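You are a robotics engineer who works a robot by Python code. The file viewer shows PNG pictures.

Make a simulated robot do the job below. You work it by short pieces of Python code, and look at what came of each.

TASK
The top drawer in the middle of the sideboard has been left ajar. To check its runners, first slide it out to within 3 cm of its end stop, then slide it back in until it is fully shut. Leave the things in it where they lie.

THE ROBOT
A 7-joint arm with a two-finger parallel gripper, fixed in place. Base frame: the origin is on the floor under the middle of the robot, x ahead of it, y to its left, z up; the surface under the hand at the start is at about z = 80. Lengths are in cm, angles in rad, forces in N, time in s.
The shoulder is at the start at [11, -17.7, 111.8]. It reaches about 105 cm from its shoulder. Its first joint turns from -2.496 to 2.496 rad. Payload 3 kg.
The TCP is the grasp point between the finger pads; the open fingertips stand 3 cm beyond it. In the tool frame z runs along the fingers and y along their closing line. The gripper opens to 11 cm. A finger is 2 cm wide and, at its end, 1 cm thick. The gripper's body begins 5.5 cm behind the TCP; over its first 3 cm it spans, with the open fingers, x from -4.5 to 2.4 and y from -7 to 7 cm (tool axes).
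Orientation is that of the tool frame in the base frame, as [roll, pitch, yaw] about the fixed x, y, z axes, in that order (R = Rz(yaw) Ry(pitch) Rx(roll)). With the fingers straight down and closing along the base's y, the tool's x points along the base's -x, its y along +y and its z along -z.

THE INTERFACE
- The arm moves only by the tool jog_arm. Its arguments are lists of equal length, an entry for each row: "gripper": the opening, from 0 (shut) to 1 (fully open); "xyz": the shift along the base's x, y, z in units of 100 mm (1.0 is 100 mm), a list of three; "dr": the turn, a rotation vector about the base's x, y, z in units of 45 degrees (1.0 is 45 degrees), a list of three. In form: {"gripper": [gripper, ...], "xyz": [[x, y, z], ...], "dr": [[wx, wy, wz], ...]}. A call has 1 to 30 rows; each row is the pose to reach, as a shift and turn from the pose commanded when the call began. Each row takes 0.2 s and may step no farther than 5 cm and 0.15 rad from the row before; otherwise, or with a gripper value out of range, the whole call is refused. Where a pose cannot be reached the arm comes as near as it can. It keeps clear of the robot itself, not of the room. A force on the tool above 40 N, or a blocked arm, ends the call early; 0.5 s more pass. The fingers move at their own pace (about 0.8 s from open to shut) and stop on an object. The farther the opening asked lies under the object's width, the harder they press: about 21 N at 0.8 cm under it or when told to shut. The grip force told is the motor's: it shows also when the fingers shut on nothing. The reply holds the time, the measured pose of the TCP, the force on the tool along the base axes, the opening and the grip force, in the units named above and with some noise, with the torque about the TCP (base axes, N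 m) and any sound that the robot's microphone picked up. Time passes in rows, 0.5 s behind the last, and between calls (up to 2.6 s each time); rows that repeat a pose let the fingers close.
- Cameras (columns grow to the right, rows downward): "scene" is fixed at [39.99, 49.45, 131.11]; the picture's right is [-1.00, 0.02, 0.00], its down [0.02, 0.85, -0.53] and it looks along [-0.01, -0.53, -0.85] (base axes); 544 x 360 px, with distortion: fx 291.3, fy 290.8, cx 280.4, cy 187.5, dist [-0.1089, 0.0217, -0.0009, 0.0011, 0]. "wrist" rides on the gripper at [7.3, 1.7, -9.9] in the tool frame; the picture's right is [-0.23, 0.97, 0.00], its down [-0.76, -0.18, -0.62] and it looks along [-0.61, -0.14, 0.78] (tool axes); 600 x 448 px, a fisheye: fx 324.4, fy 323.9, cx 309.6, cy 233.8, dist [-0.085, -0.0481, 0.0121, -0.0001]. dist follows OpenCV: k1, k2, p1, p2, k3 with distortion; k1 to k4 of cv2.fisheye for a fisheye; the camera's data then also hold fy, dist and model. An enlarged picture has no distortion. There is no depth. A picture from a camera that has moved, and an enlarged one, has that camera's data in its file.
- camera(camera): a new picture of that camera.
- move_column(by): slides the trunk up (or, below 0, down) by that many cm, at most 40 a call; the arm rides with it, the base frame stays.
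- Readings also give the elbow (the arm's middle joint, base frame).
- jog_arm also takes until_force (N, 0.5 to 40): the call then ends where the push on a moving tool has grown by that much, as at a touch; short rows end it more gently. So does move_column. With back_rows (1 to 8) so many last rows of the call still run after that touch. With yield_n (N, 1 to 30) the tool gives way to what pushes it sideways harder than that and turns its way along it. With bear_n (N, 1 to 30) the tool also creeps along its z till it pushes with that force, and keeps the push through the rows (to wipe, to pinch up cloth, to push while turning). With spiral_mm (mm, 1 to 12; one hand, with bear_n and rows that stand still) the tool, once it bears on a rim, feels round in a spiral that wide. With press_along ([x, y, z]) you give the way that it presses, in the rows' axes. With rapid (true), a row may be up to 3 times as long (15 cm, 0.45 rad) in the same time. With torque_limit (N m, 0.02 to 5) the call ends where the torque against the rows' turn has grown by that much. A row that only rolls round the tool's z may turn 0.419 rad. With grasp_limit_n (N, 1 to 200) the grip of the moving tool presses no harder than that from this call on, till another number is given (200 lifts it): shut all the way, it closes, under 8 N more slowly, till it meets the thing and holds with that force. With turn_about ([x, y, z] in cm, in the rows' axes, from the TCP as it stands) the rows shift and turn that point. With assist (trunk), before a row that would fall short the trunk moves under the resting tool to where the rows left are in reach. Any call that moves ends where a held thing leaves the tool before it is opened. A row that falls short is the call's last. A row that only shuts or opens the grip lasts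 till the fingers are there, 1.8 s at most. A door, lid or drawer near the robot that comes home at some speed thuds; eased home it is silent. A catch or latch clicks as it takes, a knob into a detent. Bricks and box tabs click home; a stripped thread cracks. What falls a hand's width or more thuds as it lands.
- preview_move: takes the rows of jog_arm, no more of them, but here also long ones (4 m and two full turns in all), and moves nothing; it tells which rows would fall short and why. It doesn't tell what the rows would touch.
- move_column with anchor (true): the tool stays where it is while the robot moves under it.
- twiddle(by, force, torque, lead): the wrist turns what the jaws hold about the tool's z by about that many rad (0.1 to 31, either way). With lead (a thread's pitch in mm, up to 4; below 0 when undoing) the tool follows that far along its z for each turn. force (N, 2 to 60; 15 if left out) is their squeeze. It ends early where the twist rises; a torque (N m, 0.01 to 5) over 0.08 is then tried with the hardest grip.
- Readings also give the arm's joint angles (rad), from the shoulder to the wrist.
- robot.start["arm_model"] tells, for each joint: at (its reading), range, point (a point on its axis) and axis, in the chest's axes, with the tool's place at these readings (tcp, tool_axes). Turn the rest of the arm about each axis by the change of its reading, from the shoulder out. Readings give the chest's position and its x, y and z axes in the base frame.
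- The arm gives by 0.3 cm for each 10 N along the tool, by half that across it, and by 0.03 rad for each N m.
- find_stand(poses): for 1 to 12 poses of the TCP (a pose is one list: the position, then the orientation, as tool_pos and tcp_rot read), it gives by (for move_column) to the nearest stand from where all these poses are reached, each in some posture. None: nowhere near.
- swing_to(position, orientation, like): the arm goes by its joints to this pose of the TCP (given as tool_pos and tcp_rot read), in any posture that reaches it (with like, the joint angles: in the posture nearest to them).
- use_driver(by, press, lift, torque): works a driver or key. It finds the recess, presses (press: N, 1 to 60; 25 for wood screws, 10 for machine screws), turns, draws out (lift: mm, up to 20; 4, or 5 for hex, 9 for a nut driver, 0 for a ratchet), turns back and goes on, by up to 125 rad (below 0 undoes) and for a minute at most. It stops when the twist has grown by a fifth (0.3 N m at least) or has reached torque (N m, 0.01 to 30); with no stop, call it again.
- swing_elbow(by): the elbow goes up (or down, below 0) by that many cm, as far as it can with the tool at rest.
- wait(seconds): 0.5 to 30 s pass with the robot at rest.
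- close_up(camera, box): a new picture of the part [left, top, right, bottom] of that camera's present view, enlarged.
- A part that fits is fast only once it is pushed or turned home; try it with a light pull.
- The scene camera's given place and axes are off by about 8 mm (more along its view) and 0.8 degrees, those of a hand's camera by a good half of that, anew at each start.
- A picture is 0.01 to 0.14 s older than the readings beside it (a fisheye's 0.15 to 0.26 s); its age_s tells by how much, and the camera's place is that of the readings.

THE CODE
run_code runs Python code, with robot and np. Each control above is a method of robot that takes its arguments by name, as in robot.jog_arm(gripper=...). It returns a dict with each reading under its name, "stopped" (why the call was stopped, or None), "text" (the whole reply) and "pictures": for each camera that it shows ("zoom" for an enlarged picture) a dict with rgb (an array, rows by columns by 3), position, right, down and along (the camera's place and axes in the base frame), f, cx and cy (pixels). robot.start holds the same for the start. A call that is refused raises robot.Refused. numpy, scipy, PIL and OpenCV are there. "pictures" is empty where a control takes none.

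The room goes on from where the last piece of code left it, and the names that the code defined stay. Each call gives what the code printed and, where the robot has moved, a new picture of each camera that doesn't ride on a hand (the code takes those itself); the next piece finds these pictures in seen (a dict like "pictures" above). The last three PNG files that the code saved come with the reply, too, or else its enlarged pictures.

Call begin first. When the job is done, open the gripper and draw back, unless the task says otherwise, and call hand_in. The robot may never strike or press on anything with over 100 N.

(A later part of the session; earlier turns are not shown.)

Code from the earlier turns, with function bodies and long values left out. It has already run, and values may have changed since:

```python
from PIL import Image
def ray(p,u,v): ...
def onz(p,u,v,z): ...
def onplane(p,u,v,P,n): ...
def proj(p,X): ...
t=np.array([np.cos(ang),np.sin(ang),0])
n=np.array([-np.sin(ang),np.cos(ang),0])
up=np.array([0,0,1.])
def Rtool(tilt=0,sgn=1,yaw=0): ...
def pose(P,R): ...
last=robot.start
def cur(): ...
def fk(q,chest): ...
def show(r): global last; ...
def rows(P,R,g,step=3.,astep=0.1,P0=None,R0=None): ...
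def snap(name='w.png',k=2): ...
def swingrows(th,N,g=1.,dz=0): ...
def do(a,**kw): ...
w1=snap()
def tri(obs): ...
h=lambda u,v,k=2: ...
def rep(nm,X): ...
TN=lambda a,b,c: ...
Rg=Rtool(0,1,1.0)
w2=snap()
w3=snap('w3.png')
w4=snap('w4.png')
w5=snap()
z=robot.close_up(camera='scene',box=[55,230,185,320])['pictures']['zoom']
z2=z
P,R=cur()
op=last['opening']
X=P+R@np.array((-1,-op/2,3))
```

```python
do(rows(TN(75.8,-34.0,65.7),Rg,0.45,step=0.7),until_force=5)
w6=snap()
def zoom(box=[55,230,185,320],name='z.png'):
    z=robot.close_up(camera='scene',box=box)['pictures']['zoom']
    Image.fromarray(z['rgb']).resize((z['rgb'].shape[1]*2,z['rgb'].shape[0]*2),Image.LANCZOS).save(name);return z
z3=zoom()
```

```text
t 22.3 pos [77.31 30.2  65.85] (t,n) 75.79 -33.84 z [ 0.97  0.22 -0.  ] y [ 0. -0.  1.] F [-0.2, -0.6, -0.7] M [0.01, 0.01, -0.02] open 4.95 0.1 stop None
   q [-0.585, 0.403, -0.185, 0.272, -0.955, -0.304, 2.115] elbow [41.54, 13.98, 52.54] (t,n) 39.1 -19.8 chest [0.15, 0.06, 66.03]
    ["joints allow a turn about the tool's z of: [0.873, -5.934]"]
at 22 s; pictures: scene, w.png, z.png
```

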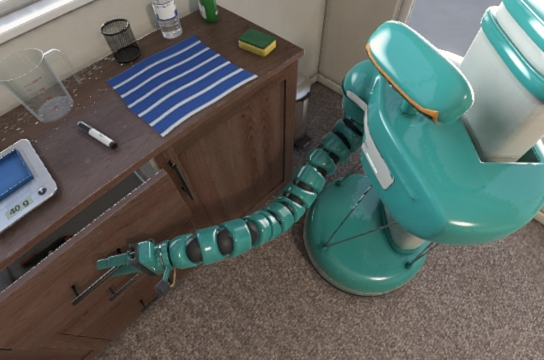

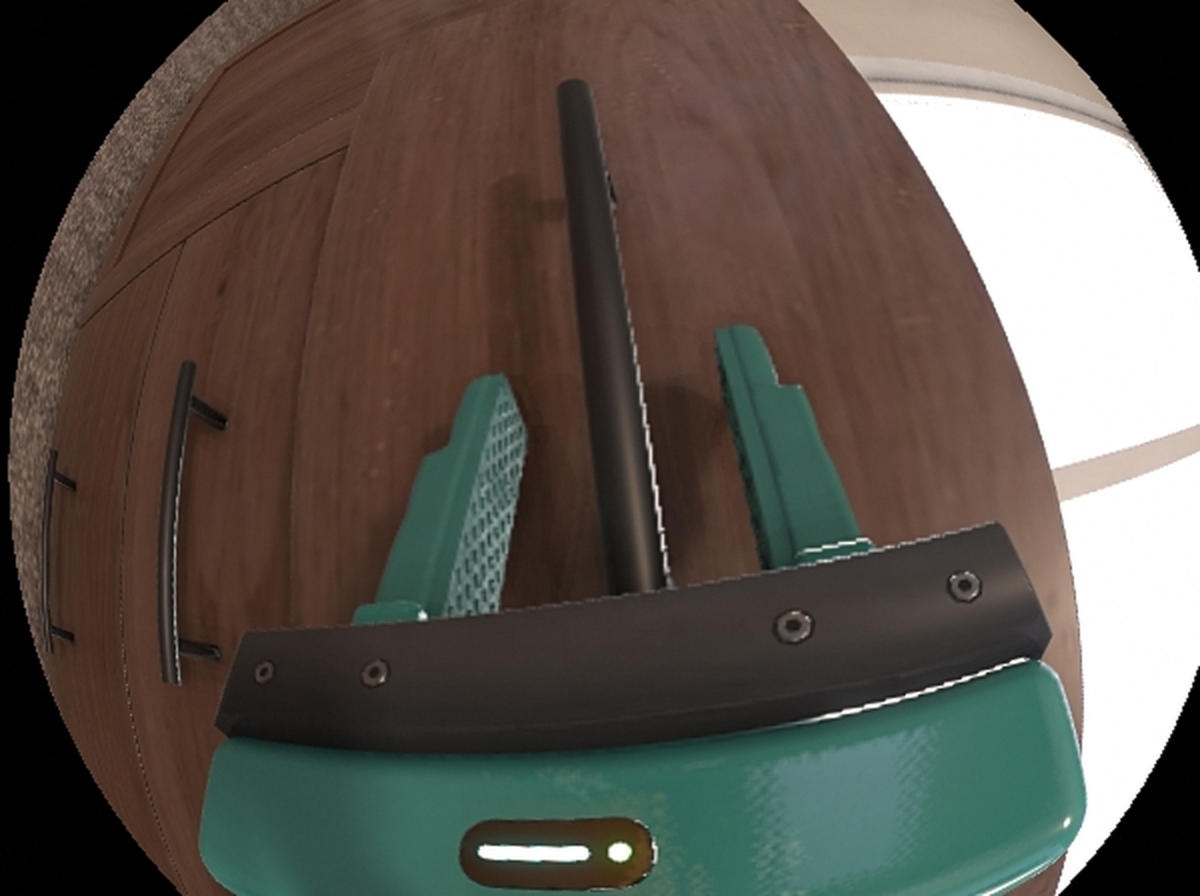

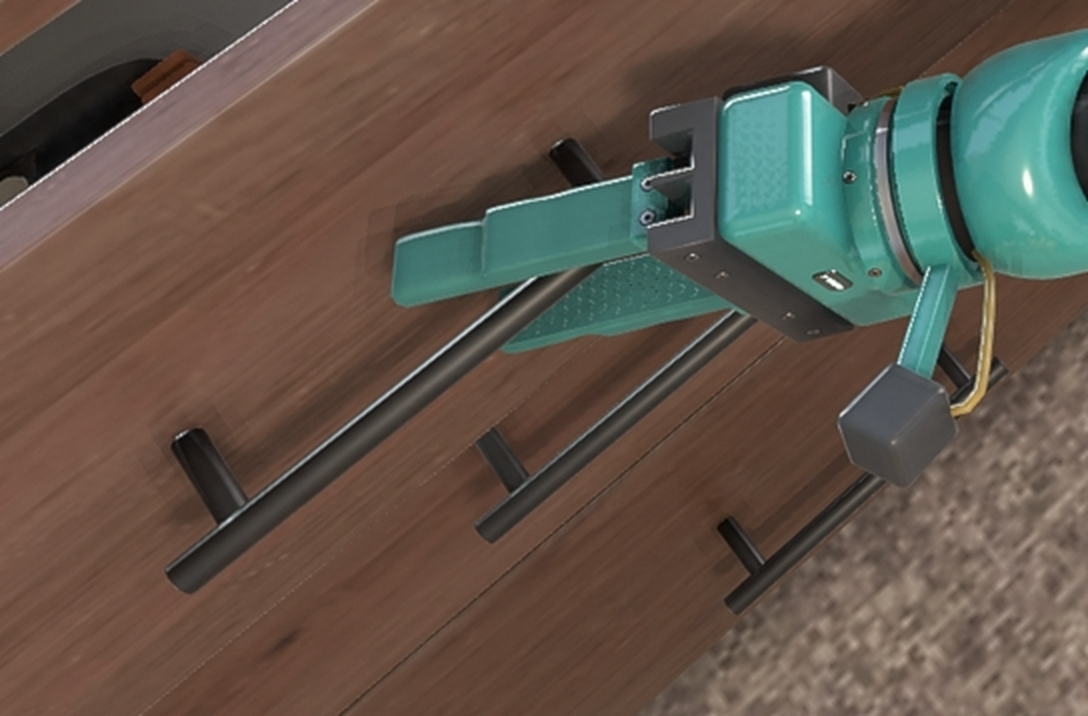

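```python
show(robot.jog_arm(gripper=[0.3,0.2,0.1,0,0,0,0],xyz=[[0,0,0]]*7,dr=[[0,0,0]]*7))
Pgrasp,Rgrasp=cur()
w7=snap(); z4=zoom()
```

```text
t 24.7 pos [77.36 30.18 66.1 ] (t,n) 75.81 -33.89 z [ 0.97  0.22 -0.  ] y [ 0. -0.  1.] F [2.2, 0.9, 5.5] M [0.11, -0.04, -0.16] open 1.19 20.5 stop None
   q [-0.583, 0.405, -0.185, 0.272, -0.951, -0.304, 2.115] elbow [41.5, 13.58, 52.79] (t,n) 38.8 -20.0 chest [0.12, 0.05, 66.03]
    ['mean force: [0.92, 0.33, 2.9]', "joints allow a turn about the tool's z of: [0.873, -5.934]"]
at 25 s; pictures: scene, w.png, z.png
```

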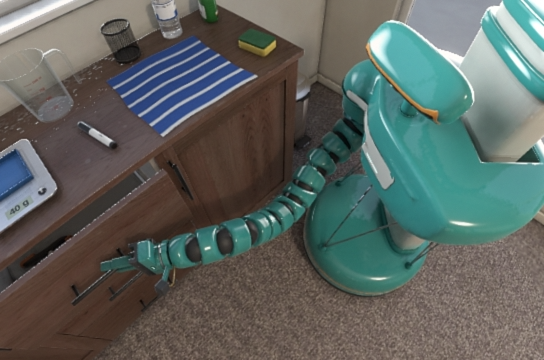

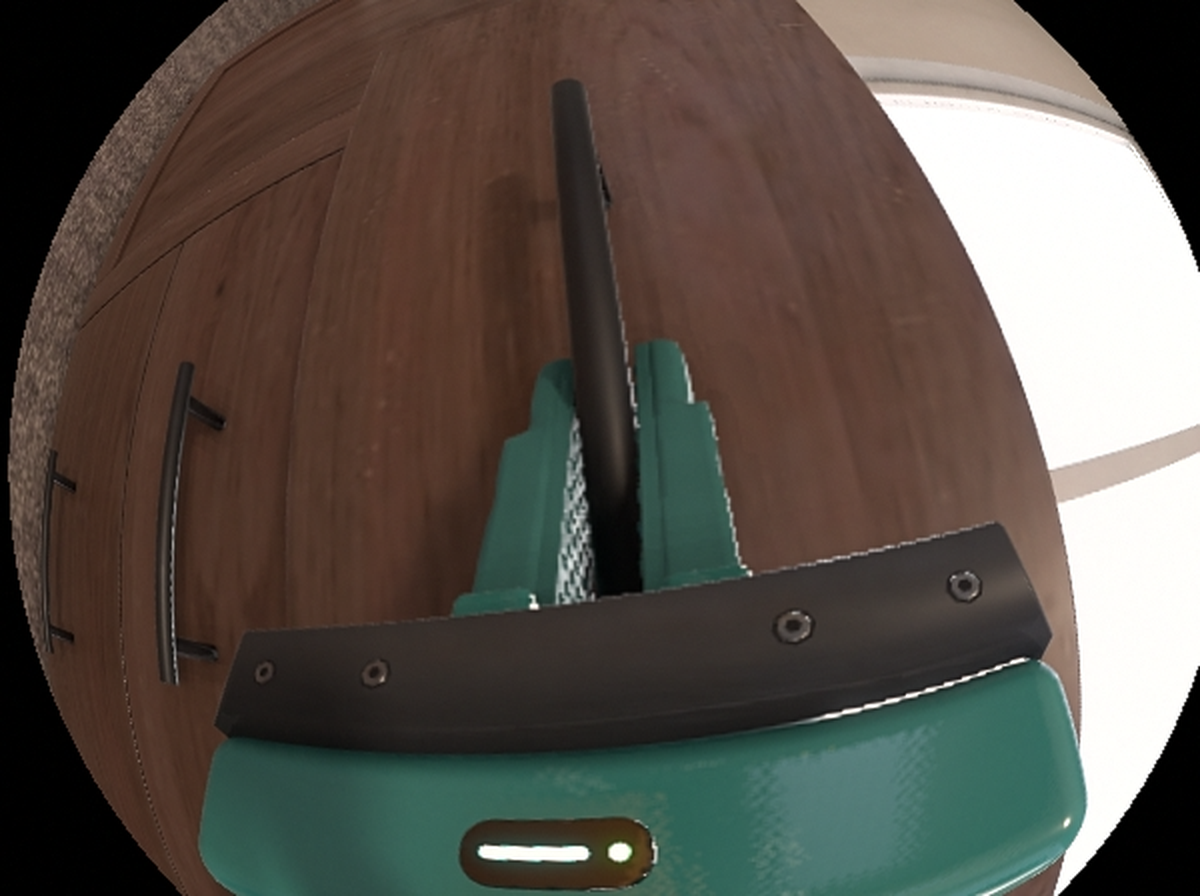

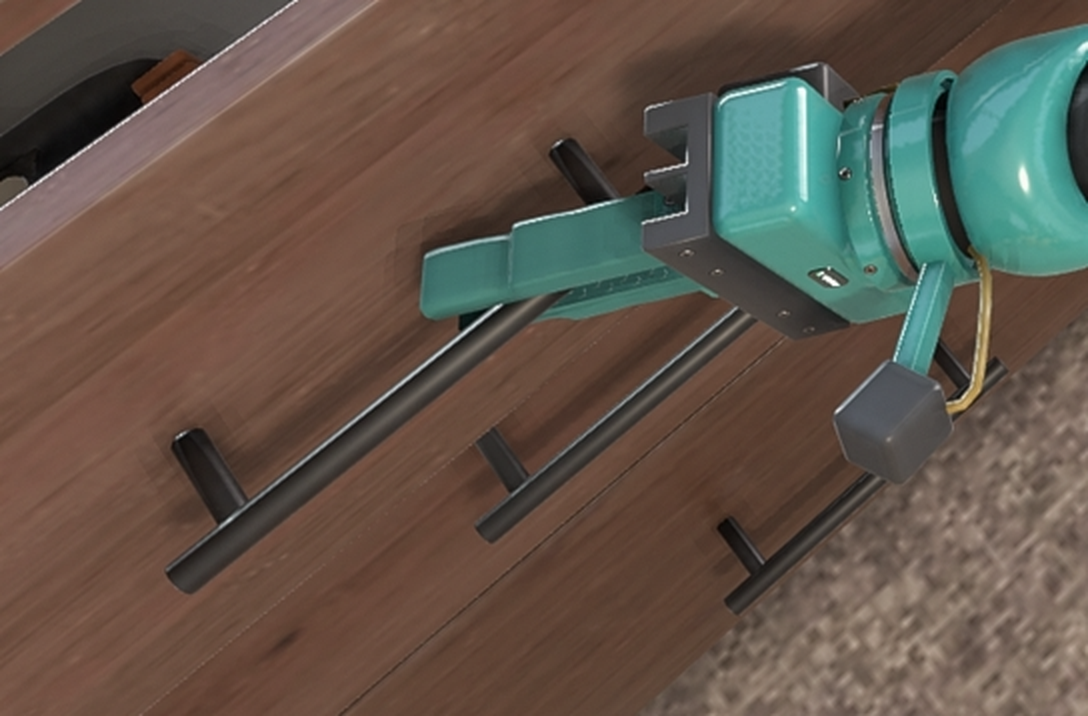

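```python
n2=np.array([-np.sqrt(.5),np.sqrt(.5),0]); t2=np.array([np.sqrt(.5),np.sqrt(.5),0])
def slide(d,step=0.4,extra=np.zeros(3),g=0.,**kw):
    N=int(np.ceil(abs(d)/step)); f=np.arange(1,N+1)/N
    a=dict(gripper=[g]*N,xyz=[((n2*d*k+extra*min(1,k*N/3))/10).tolist() for k in f],dr=[[0,0,0]]*N)
    r=do(a,**kw)
    if r is not None:
        F=np.array(r['contact_force']); P,_=cur()
        print('   out',round((P-Pgrasp)@n2,2),'side',round((P-Pgrasp)@t2,2),'F n,t,z',round(F@n2,1),round(F@t2,1),F[2])
    return r
slide(4,extra=up*0.3,until_force=18)
w8=snap(); z5=zoom([20,190,220,340])
```

```text
t 27.1 pos [75.03 32.53 66.08] (t,n) 75.84 -30.58 z [ 0.98  0.22 -0.  ] y [ 0. -0.  1.] F [14.1, -4.4, 0.8] M [-0.04, 0.11, 0.12] open 1.19 21.4 stop None
   q [-0.653, 0.407, -0.176, 0.271, -1.014, -0.316, 2.161] elbow [39.52, 15.2, 52.81] (t,n) 38.6 -17.5 chest [0.15, 0.05, 66.02]
    ["joints allow a turn about the tool's z of: [0.873, -5.934]"]
   out 3.31 side 0.01 F n,t,z -13.1 6.9 0.8
at 27 s; pictures: scene, w.png, z.png
```

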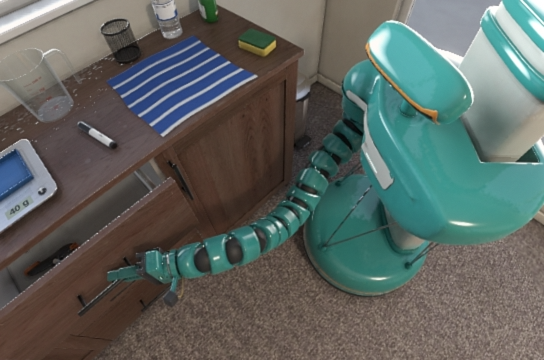

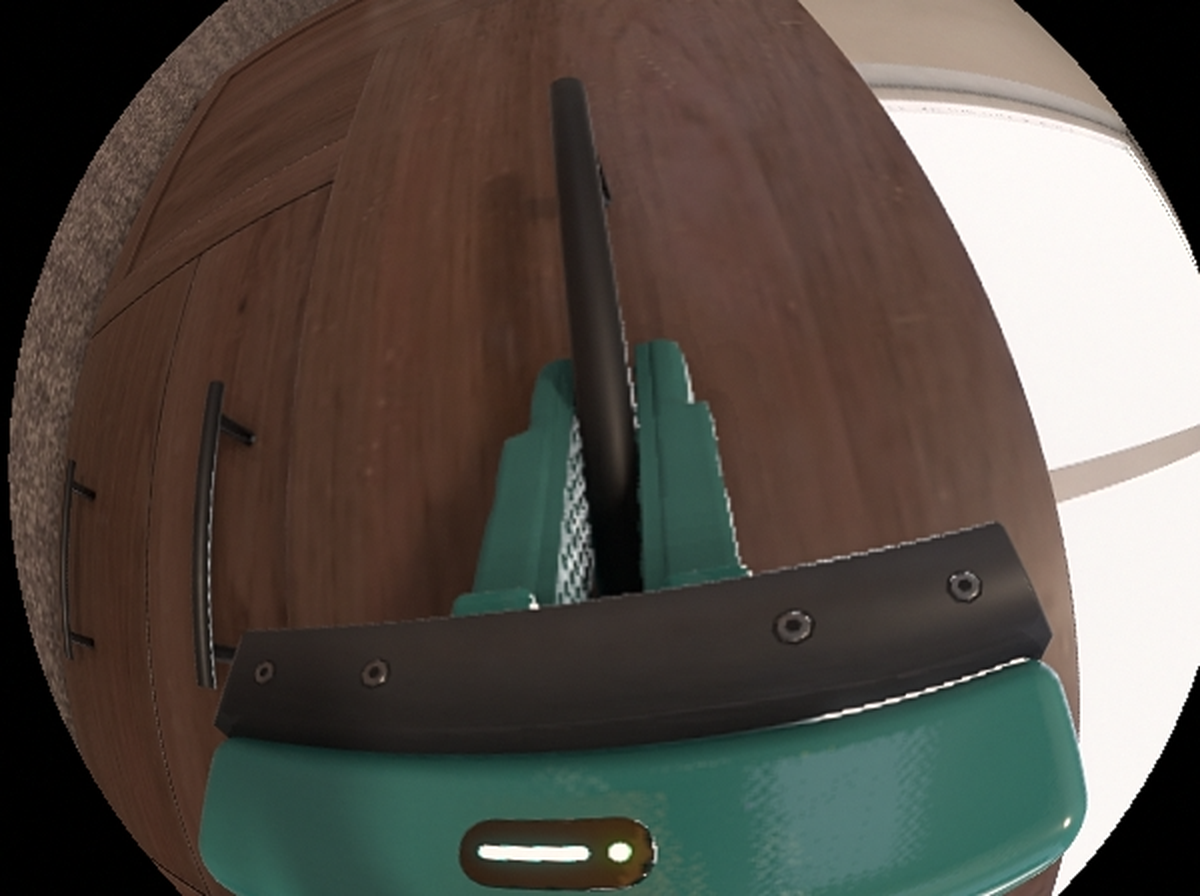

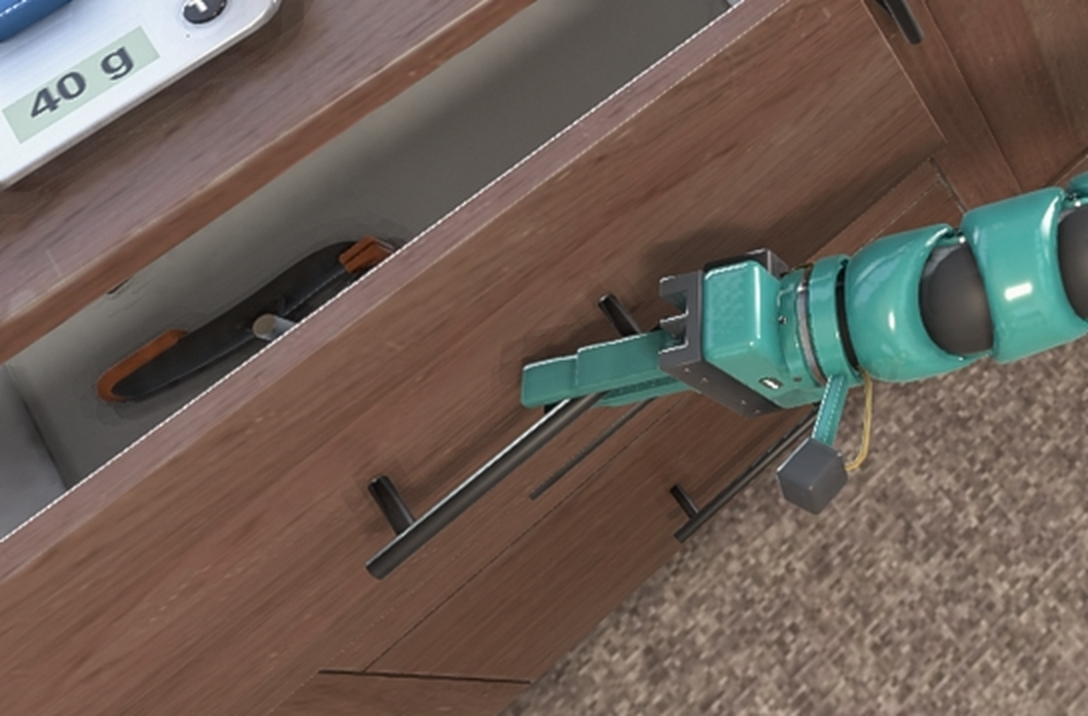

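```python
r=slide(4,extra=t2*0.15,until_force=9)
if r and not r['stopped']:
    r=slide(4,until_force=9)
w9=snap(); z6=zoom([0,160,260,360])
```

```text
t 28.6 pos [74.24 33.29 66.03] (t,n) 75.83 -29.49 z [ 0.98  0.21 -0.  ] y [ 0. -0.  1.] F [-3.5, 0.9, 1.9] M [-0.19, 0.29, 0.02] open 1.19 21.4 stop stopped in row 5: the force on the tool changed by as much as was asked; the commanded pose now lies on the row's line, as far along as the tool got
   q [-0.681, 0.407, -0.171, 0.269, -1.031, -0.319, 2.18] elbow [39.19, 16.13, 52.94] (t,n) 39.0 -16.6 chest [0.09, -0.07, 66.01]
    ["joints allow a turn about the tool's z of: [0.698, -5.934]", "stopped in row 5: the force on the tool changed by as much as was asked; the commanded pose now lies on the row's line, as far along as the tool got"]
   out 4.41 side -0.01 F n,t,z 3.1 -1.8 1.9
at 29 s; pictures: scene, w.png, z.png
```

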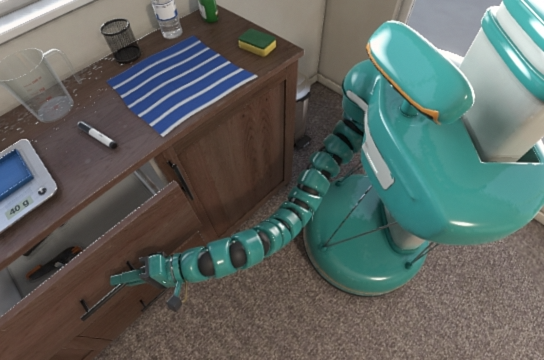

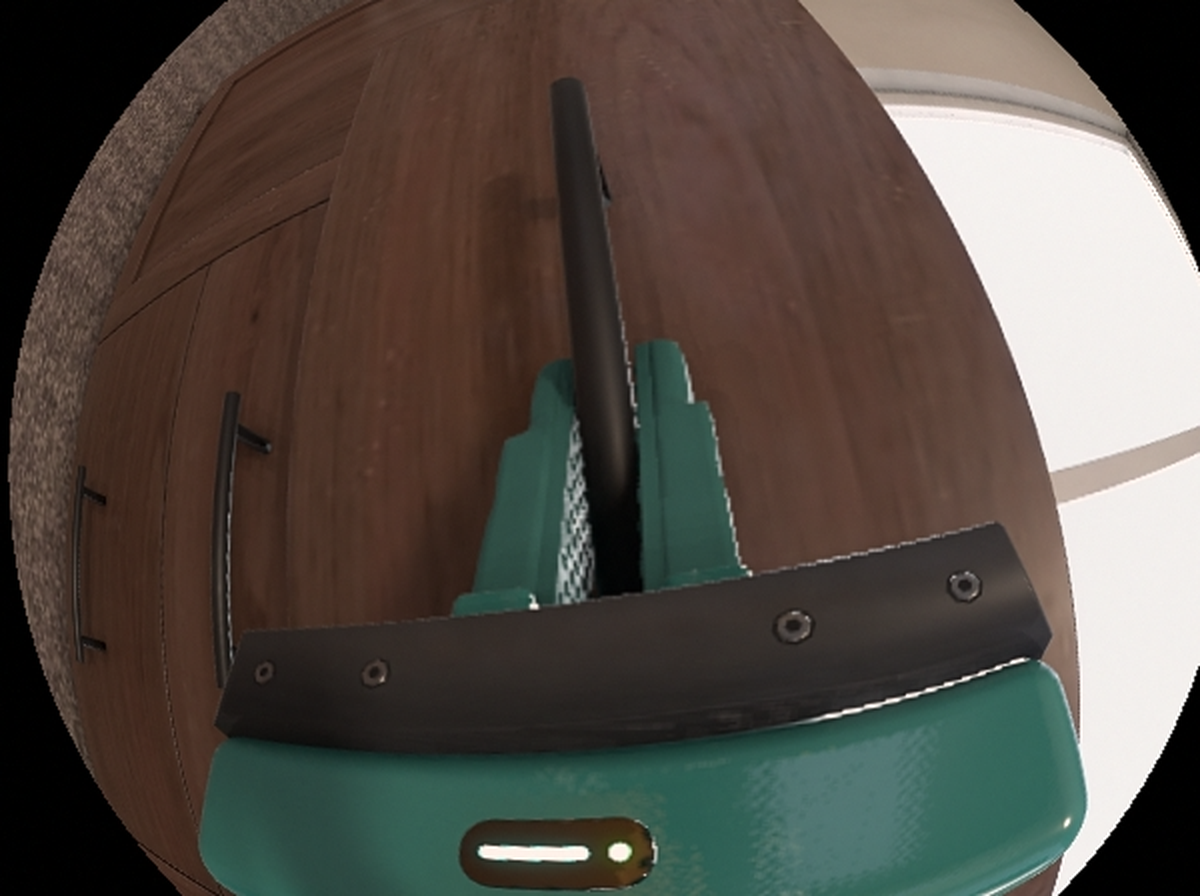

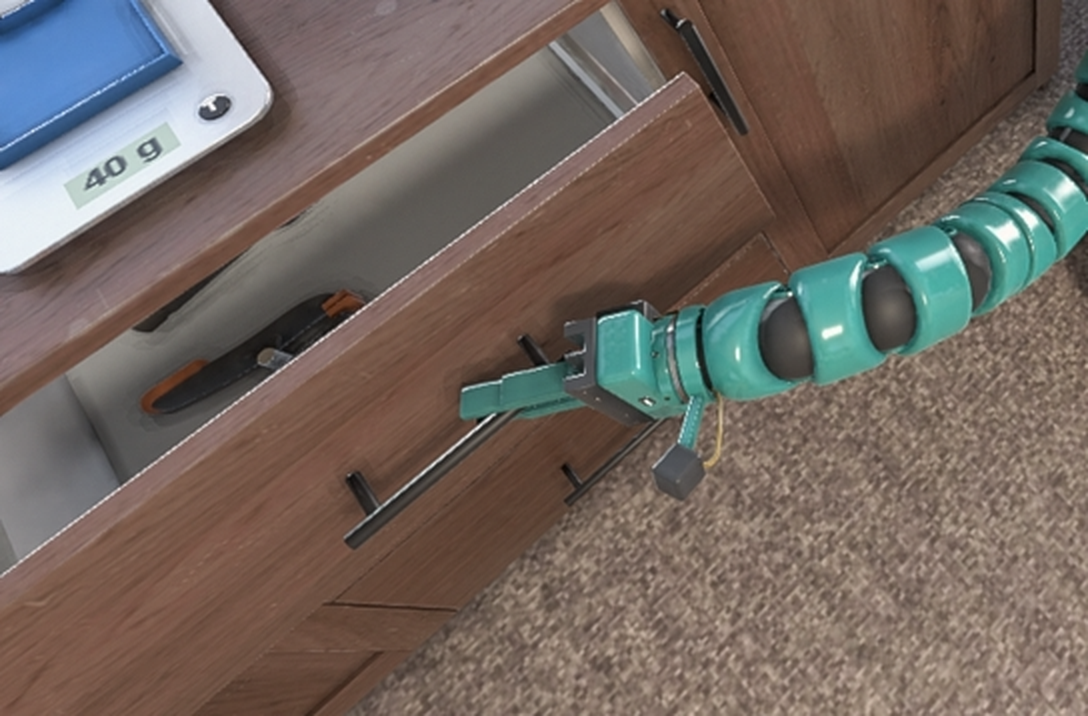

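```python
def probe(d,nmax,Fmax,extra=np.zeros(3),g=0.):
    for i in range(nmax):
        v=(n2*d+extra)/10
        r=robot.jog_arm(gripper=[g]*2,xyz=[(v/2).tolist(),v.tolist()],dr=[[0,0,0]]*2)
        global last; last=r
        F=np.array(r['contact_force']); P,_=cur()
        snd=[l for l in r['text'].split('\n') if 'sound' in l.lower() or 'heard' in l.lower() or 'click' in l.lower() or 'thud' in l.lower()]
        print(i,'out',round((P-Pgrasp)@n2,2),'side',round((P-Pgrasp)@t2,2),'z',P[2],'F n,t,z',round(F@n2,1),round(F@t2,1),F[2],'M',r['moment'],r['opening'],r['stopped'],snd)
        if abs(F@n2)>Fmax or r['stopped']: break
probe(0.4,8,19)
w9=snap(); z6=zoom([0,160,260,360])
```

```text
0 out 4.41 side -0.0 z 66.03 F n,t,z -2.5 -6.8 -2.0 M [0.15, -0.2, -0.03] 1.19 None []
1 out 4.41 side -0.0 z 66.03 F n,t,z -8.5 -4.5 -0.8 M [-0.22, 0.28, 0.27] 1.19 None []
2 out 4.82 side 0.11 z 66.02 F n,t,z -12.9 -4.0 1.5 M [-0.27, 0.32, 0.19] 1.19 None []
3 out 5.24 side 0.13 z 66.04 F n,t,z -12.2 -3.3 -1.1 M [0.22, -0.29, 0.11] 1.19 None []
4 out 5.62 side 0.02 z 65.97 F n,t,z -12.0 -5.7 -1.1 M [-0.08, 0.07, 0.16] 1.19 None []
5 out 6.05 side 0.1 z 66.03 F n,t,z -13.2 -5.4 -0.8 M [0.2, -0.25, 0.02] 1.19 None []
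6 out 6.34 side 0.12 z 65.89 F n,t,z -12.4 -6.7 -1.2 M [0.29, -0.32, 0.04] 1.19 None []
7 out 6.84 side 0.09 z 66.01 F n,t,z -12.9 -5.7 -1.2 M [0.27, -0.29, 0.06] 1.19 None []
at 35 s; pictures: scene, w.png, z.png
```

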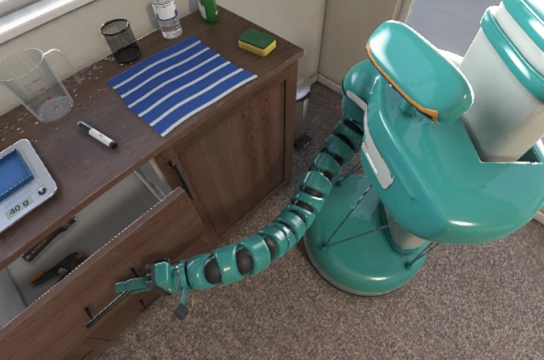

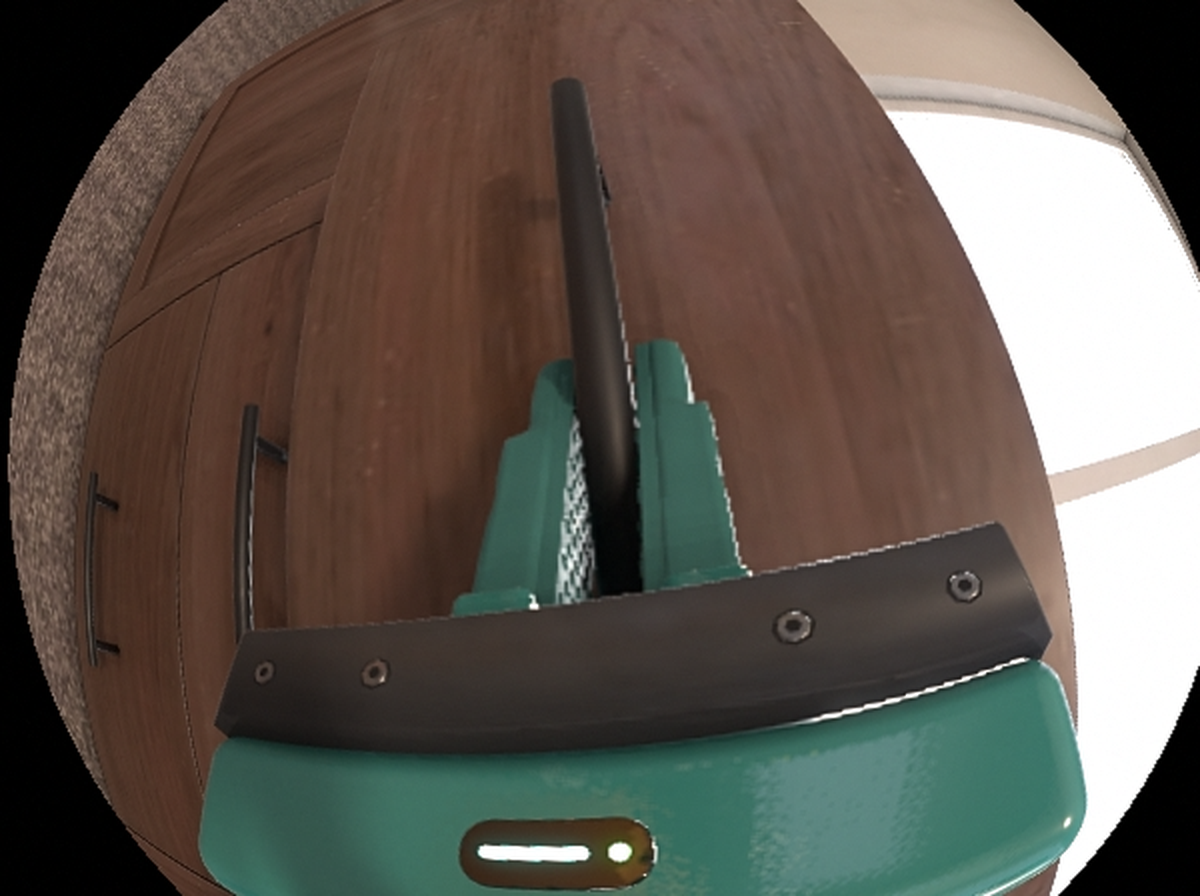

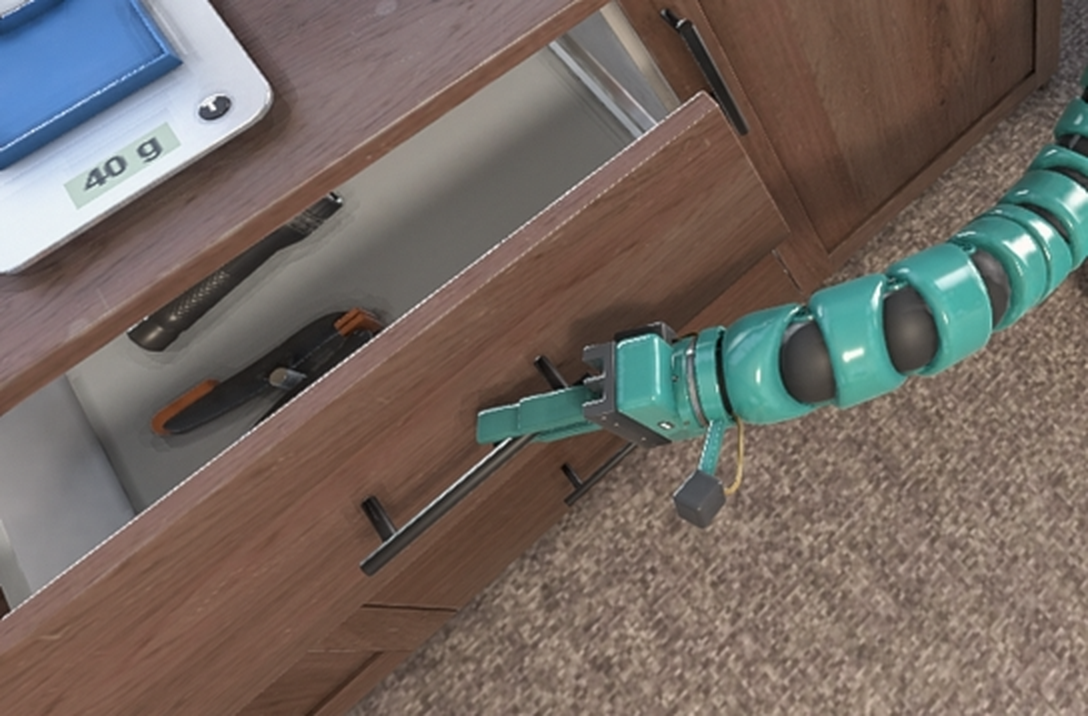

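```python
probe(0.5,1,19,extra=-t2*0.15)
probe(0.5,12,19)
w9=snap(); z7=zoom([0,160,260,360])
```

```text
0 out 7.27 side 0.13 z 66.04 F n,t,z -11.6 -2.4 1.0 M [-0.3, 0.33, 0.14] 1.19 None []
0 out 7.67 side 0.06 z 65.88 F n,t,z -13.4 -2.7 -0.5 M [0.26, -0.2, 0.02] 1.19 None []
1 out 8.34 side 0.1 z 66.02 F n,t,z -11.5 -2.1 1.1 M [-0.2, 0.2, 0.07] 1.19 None []
2 out 8.82 side 0.19 z 66.0 F n,t,z -12.0 0.1 0.3 M [-0.15, 0.12, 0.0] 1.19 None []
3 out 9.16 side -0.02 z 66.0 F n,t,z -12.5 -1.8 -0.4 M [0.33, -0.33, 0.08] 1.19 None []
4 out 9.78 side -0.06 z 65.99 F n,t,z -13.3 -3.0 0.9 M [-0.12, 0.17, 0.15] 1.19 None []
5 out 10.25 side 0.08 z 65.96 F n,t,z -12.2 -0.9 0.8 M [0.23, -0.28, 0.03] 1.19 None []
6 out 10.78 side 0.04 z 65.99 F n,t,z -13.2 -2.3 0.6 M [0.32, -0.32, 0.12] 1.19 None []
7 out 11.24 side 0.12 z 66.09 F n,t,z -12.4 -3.4 1.5 M [-0.18, 0.19, 0.13] 1.19 None []
8 out 11.82 side 0.03 z 65.98 F n,t,z -13.3 0.3 1.3 M [0.19, -0.19, -0.01] 1.19 None []
9 out 12.36 side 0.07 z 66.0 F n,t,z -11.8 -0.6 0.4 M [0.1, -0.13, 0.11] 1.19 None []
10 out 12.89 side -0.01 z 66.02 F n,t,z -13.0 -2.0 0.2 M [0.11, -0.08, 0.07] 1.19 None []
11 out 13.2 side 0.13 z 66.08 F n,t,z -13.8 1.6 1.9 M [0.24, -0.22, 0.04] 1.19 None []
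at 44 s; pictures: scene, w.png, z.png
```

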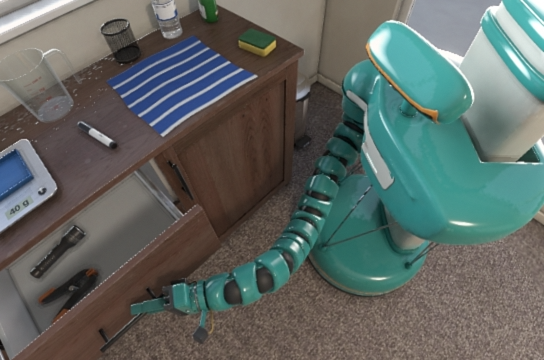

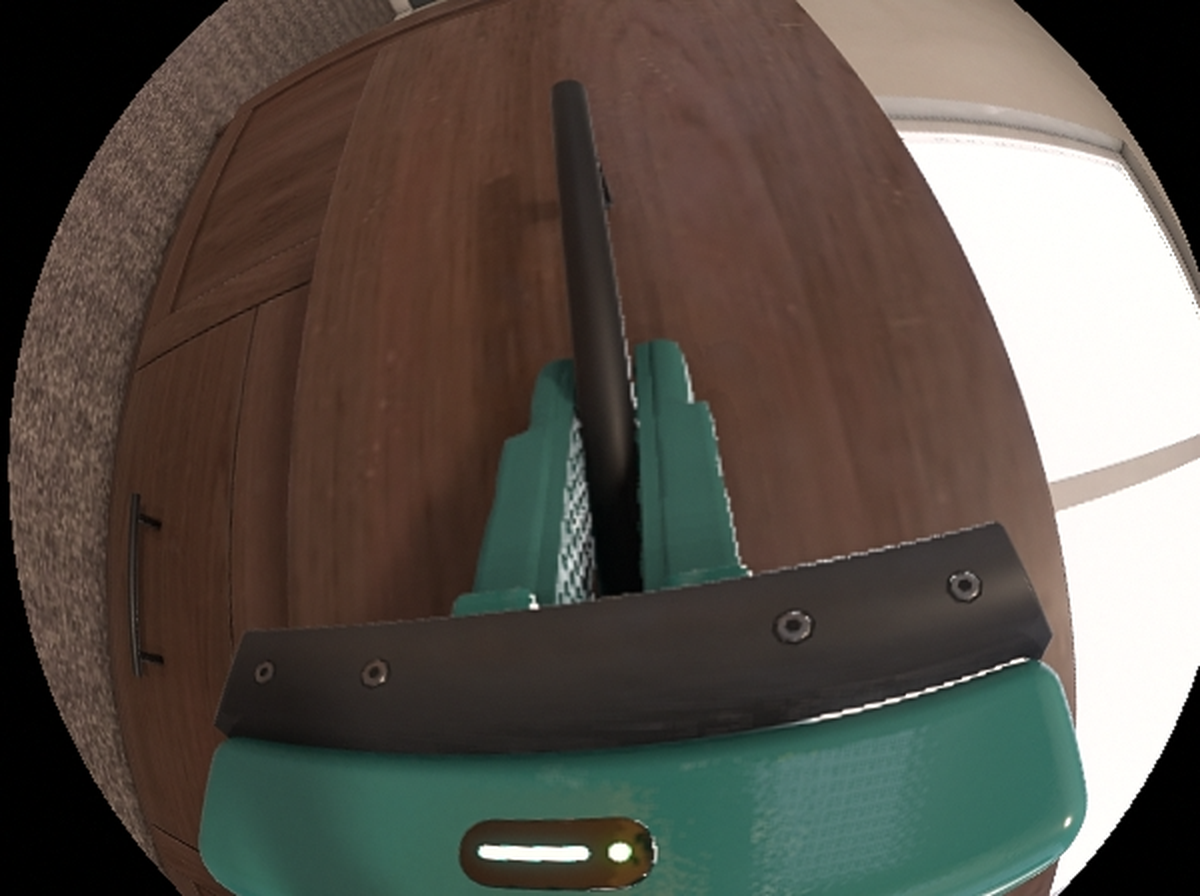

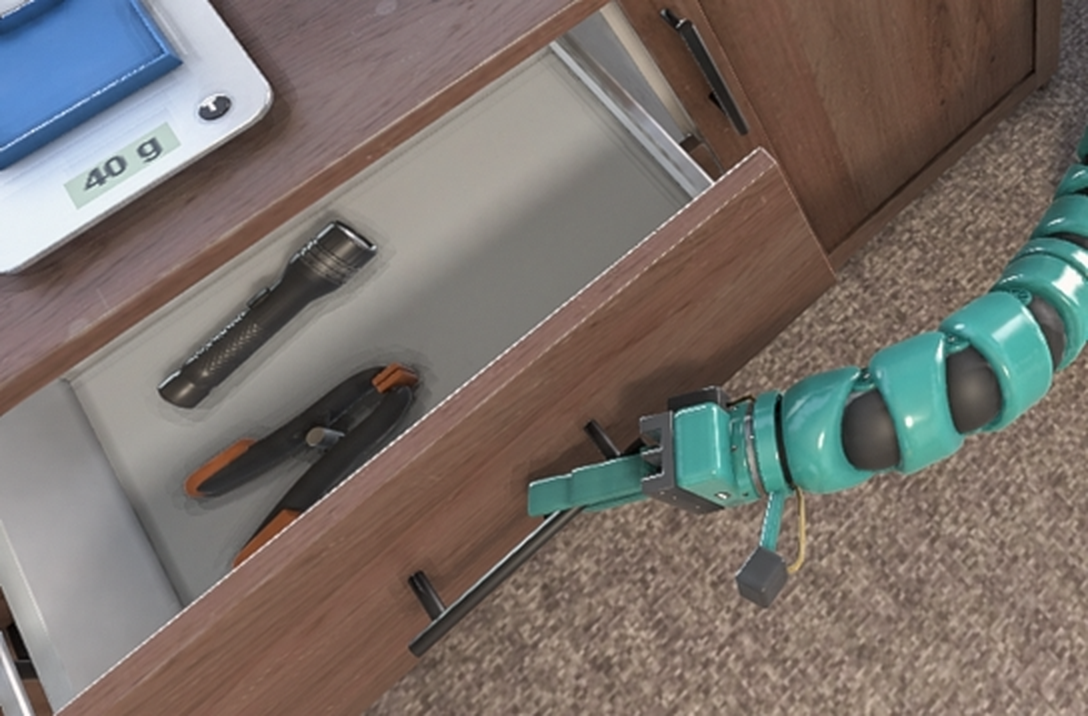

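```python
print(robot.preview_move(gripper=[0]*3,xyz=[(n2*k/10).tolist() for k in (4,8,11)],dr=[[0,0,0]]*3)['text'])
probe(0.4,16,18)
w9=snap(); z8=zoom([0,160,260,360])
```

```text
every row is in reach
0 out 13.59 side 0.06 z 66.03 F n,t,z -14.1 1.9 3.3 M [0.05, -0.05, 0.1] 1.19 None []
1 out 14.0 side 0.07 z 65.94 F n,t,z -12.2 -0.9 1.6 M [0.04, 0.0, 0.07] 1.19 None []
2 out 14.45 side 0.1 z 66.07 F n,t,z -15.1 -1.2 2.8 M [0.21, -0.21, 0.04] 1.19 None []
3 out 14.85 side 0.03 z 65.96 F n,t,z -12.2 -5.2 1.2 M [-0.08, 0.08, 0.01] 1.19 None []
4 out 15.29 side 0.13 z 66.07 F n,t,z -13.6 -4.5 2.0 M [-0.11, 0.16, 0.15] 1.19 None []
5 out 15.65 side 0.13 z 66.07 F n,t,z -11.8 -2.3 2.5 M [-0.26, 0.28, 0.01] 1.19 None []
6 out 16.02 side 0.15 z 65.99 F n,t,z -13.6 -2.3 2.0 M [-0.01, 0.01, 0.04] 1.19 None []
7 out 16.36 side 0.11 z 65.98 F n,t,z -13.2 -2.4 3.4 M [0.12, -0.14, -0.06] 1.19 None []
8 out 16.73 side 0.2 z 66.07 F n,t,z -12.7 -1.3 1.9 M [0.32, -0.33, -0.08] 1.18 None []
9 out 17.32 side -0.01 z 65.96 F n,t,z -12.2 -3.7 0.2 M [-0.11, 0.1, -0.05] 1.18 None []
10 out 17.5 side 0.05 z 65.95 F n,t,z -12.4 -4.2 -0.1 M [-0.06, 0.13, -0.08] 1.18 None []
11 out 18.0 side -0.02 z 66.03 F n,t,z -12.7 -4.6 -0.6 M [-0.25, 0.29, 0.01] 1.18 None []
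12 out 18.29 side 0.05 z 65.9 F n,t,z -11.9 -2.4 -0.8 M [-0.17, 0.17, -0.07] 1.18 None []
13 out 18.82 side 0.17 z 66.01 F n,t,z -11.8 -1.3 0.3 M [-0.24, 0.26, -0.05] 1.18 None []
14 out 19.16 side 0.18 z 65.94 F n,t,z -13.0 -2.7 0.7 M [0.11, -0.1, -0.07] 1.18 None []
15 out 19.58 side 0.05 z 66.01 F n,t,z -13.1 -1.8 -1.4 M [0.24, -0.3, 0.09] 1.18 None []
at 56 s; pictures: scene, w.png, z.png
```

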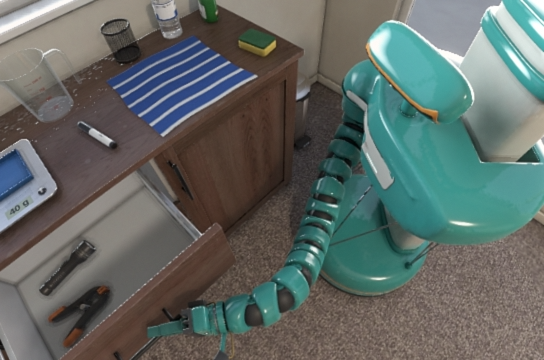

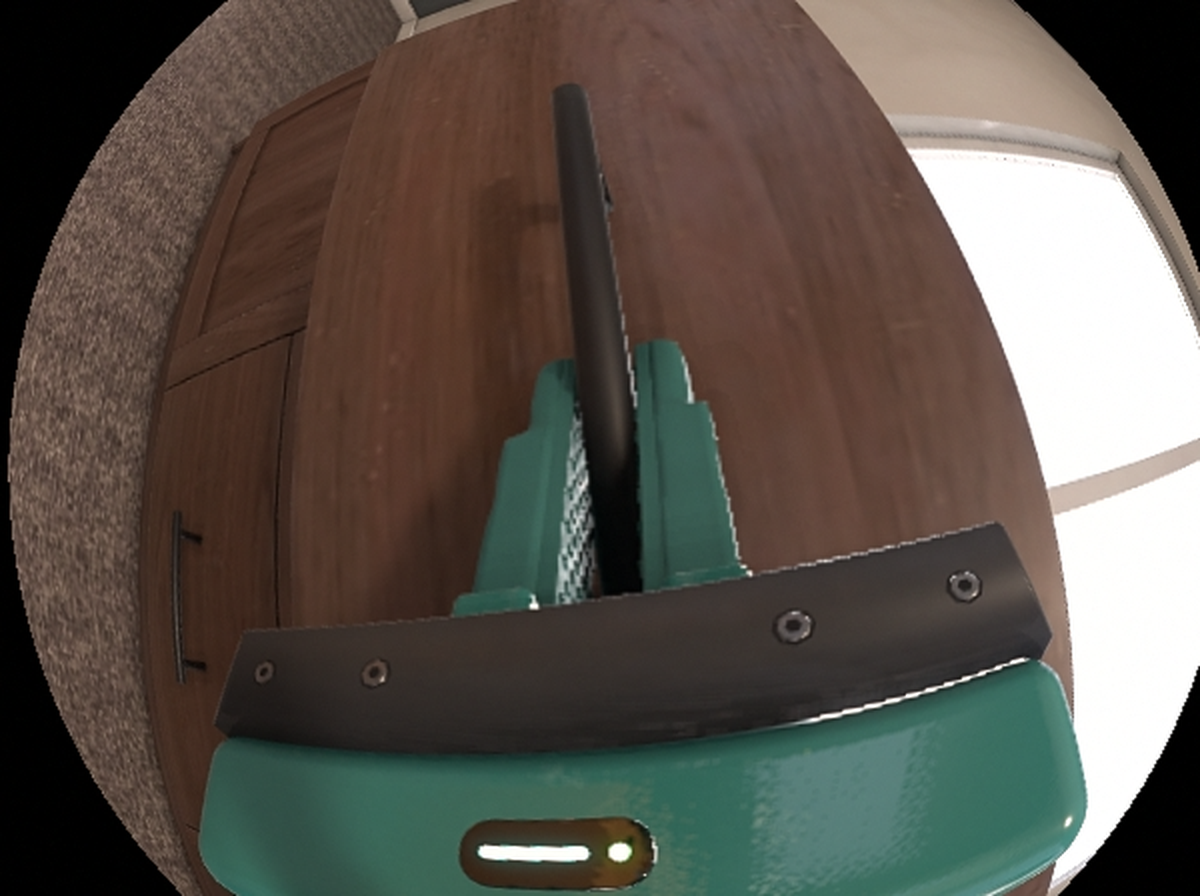

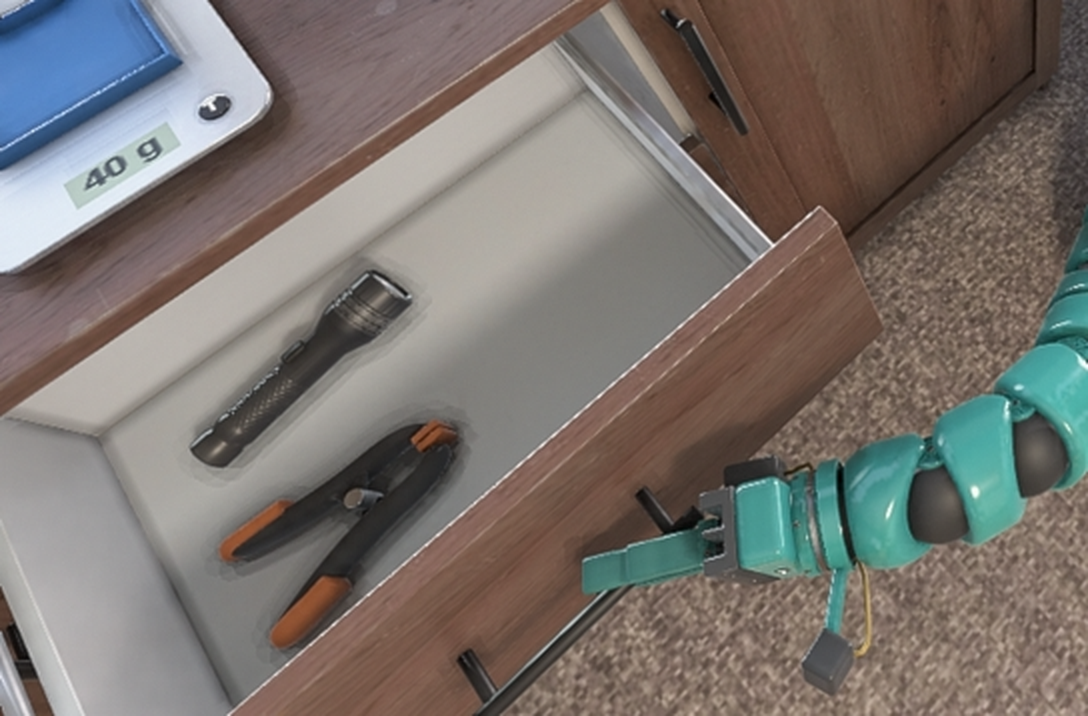

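```python
show(last)
print(robot.preview_move(gripper=[0]*3,xyz=[(n2*k/10).tolist() for k in (2,4,6)],dr=[[0,0,0]]*3)['text'])
probe(0.4,10,18)
w10=snap(); z9=zoom([0,160,260,360])
```

```text
t 56.1 pos [63.55 44.06 66.01] (t,n) 75.99 -14.31 z [0.98 0.21 0.  ] y [-0. -0.  1.] F [8.0, -10.5, -1.4] M [0.24, -0.3, 0.09] open 1.18 20.6 stop None
   q [-0.963, 0.443, -0.131, 0.208, -1.276, -0.36, 2.45] elbow [31.09, 23.23, 54.91] (t,n) 38.4 -5.8 chest [0.05, -0.08, 66.12]
    ["joints allow a turn about the tool's z of: [0.524, -6.109]"]
every row is in reach
0 out 19.85 side 0.13 z 65.97 F n,t,z -13.6 -1.1 0.8 M [-0.01, 0.02, -0.02] 1.18 None []
1 out 20.4 side 0.19 z 66.02 F n,t,z -12.7 -4.7 -0.6 M [-0.16, 0.22, -0.07] 1.18 None []
2 out 20.86 side 0.21 z 66.01 F n,t,z -12.9 -4.0 2.5 M [-0.23, 0.3, -0.04] 1.18 None []
3 out 21.12 side 0.12 z 66.01 F n,t,z -12.0 -5.9 1.6 M [-0.07, 0.11, -0.1] 1.18 None []
4 out 21.4 side 0.11 z 66.01 F n,t,z -13.1 -2.9 2.4 M [-0.02, 0.07, -0.07] 1.18 None []
5 out 21.98 side 0.19 z 65.98 F n,t,z -12.2 -0.8 -1.0 M [0.25, -0.25, 0.0] 1.18 None []
6 out 22.47 side 0.07 z 65.99 F n,t,z -13.4 -2.1 0.9 M [0.46, -0.47, 0.0] 1.18 None []
7 out 22.69 side 0.16 z 66.01 F n,t,z -13.4 -0.4 1.0 M [-0.23, 0.26, -0.04] 1.18 None []
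8 out 23.18 side 0.13 z 65.95 F n,t,z -12.9 0.0 1.3 M [0.36, -0.41, -0.03] 1.18 None []
9 out 23.54 side 0.22 z 65.94 F n,t,z -13.6 -1.8 -0.3 M [0.15, -0.16, -0.07] 1.18 None []
at 63 s; pictures: scene, w.png, z.png
```

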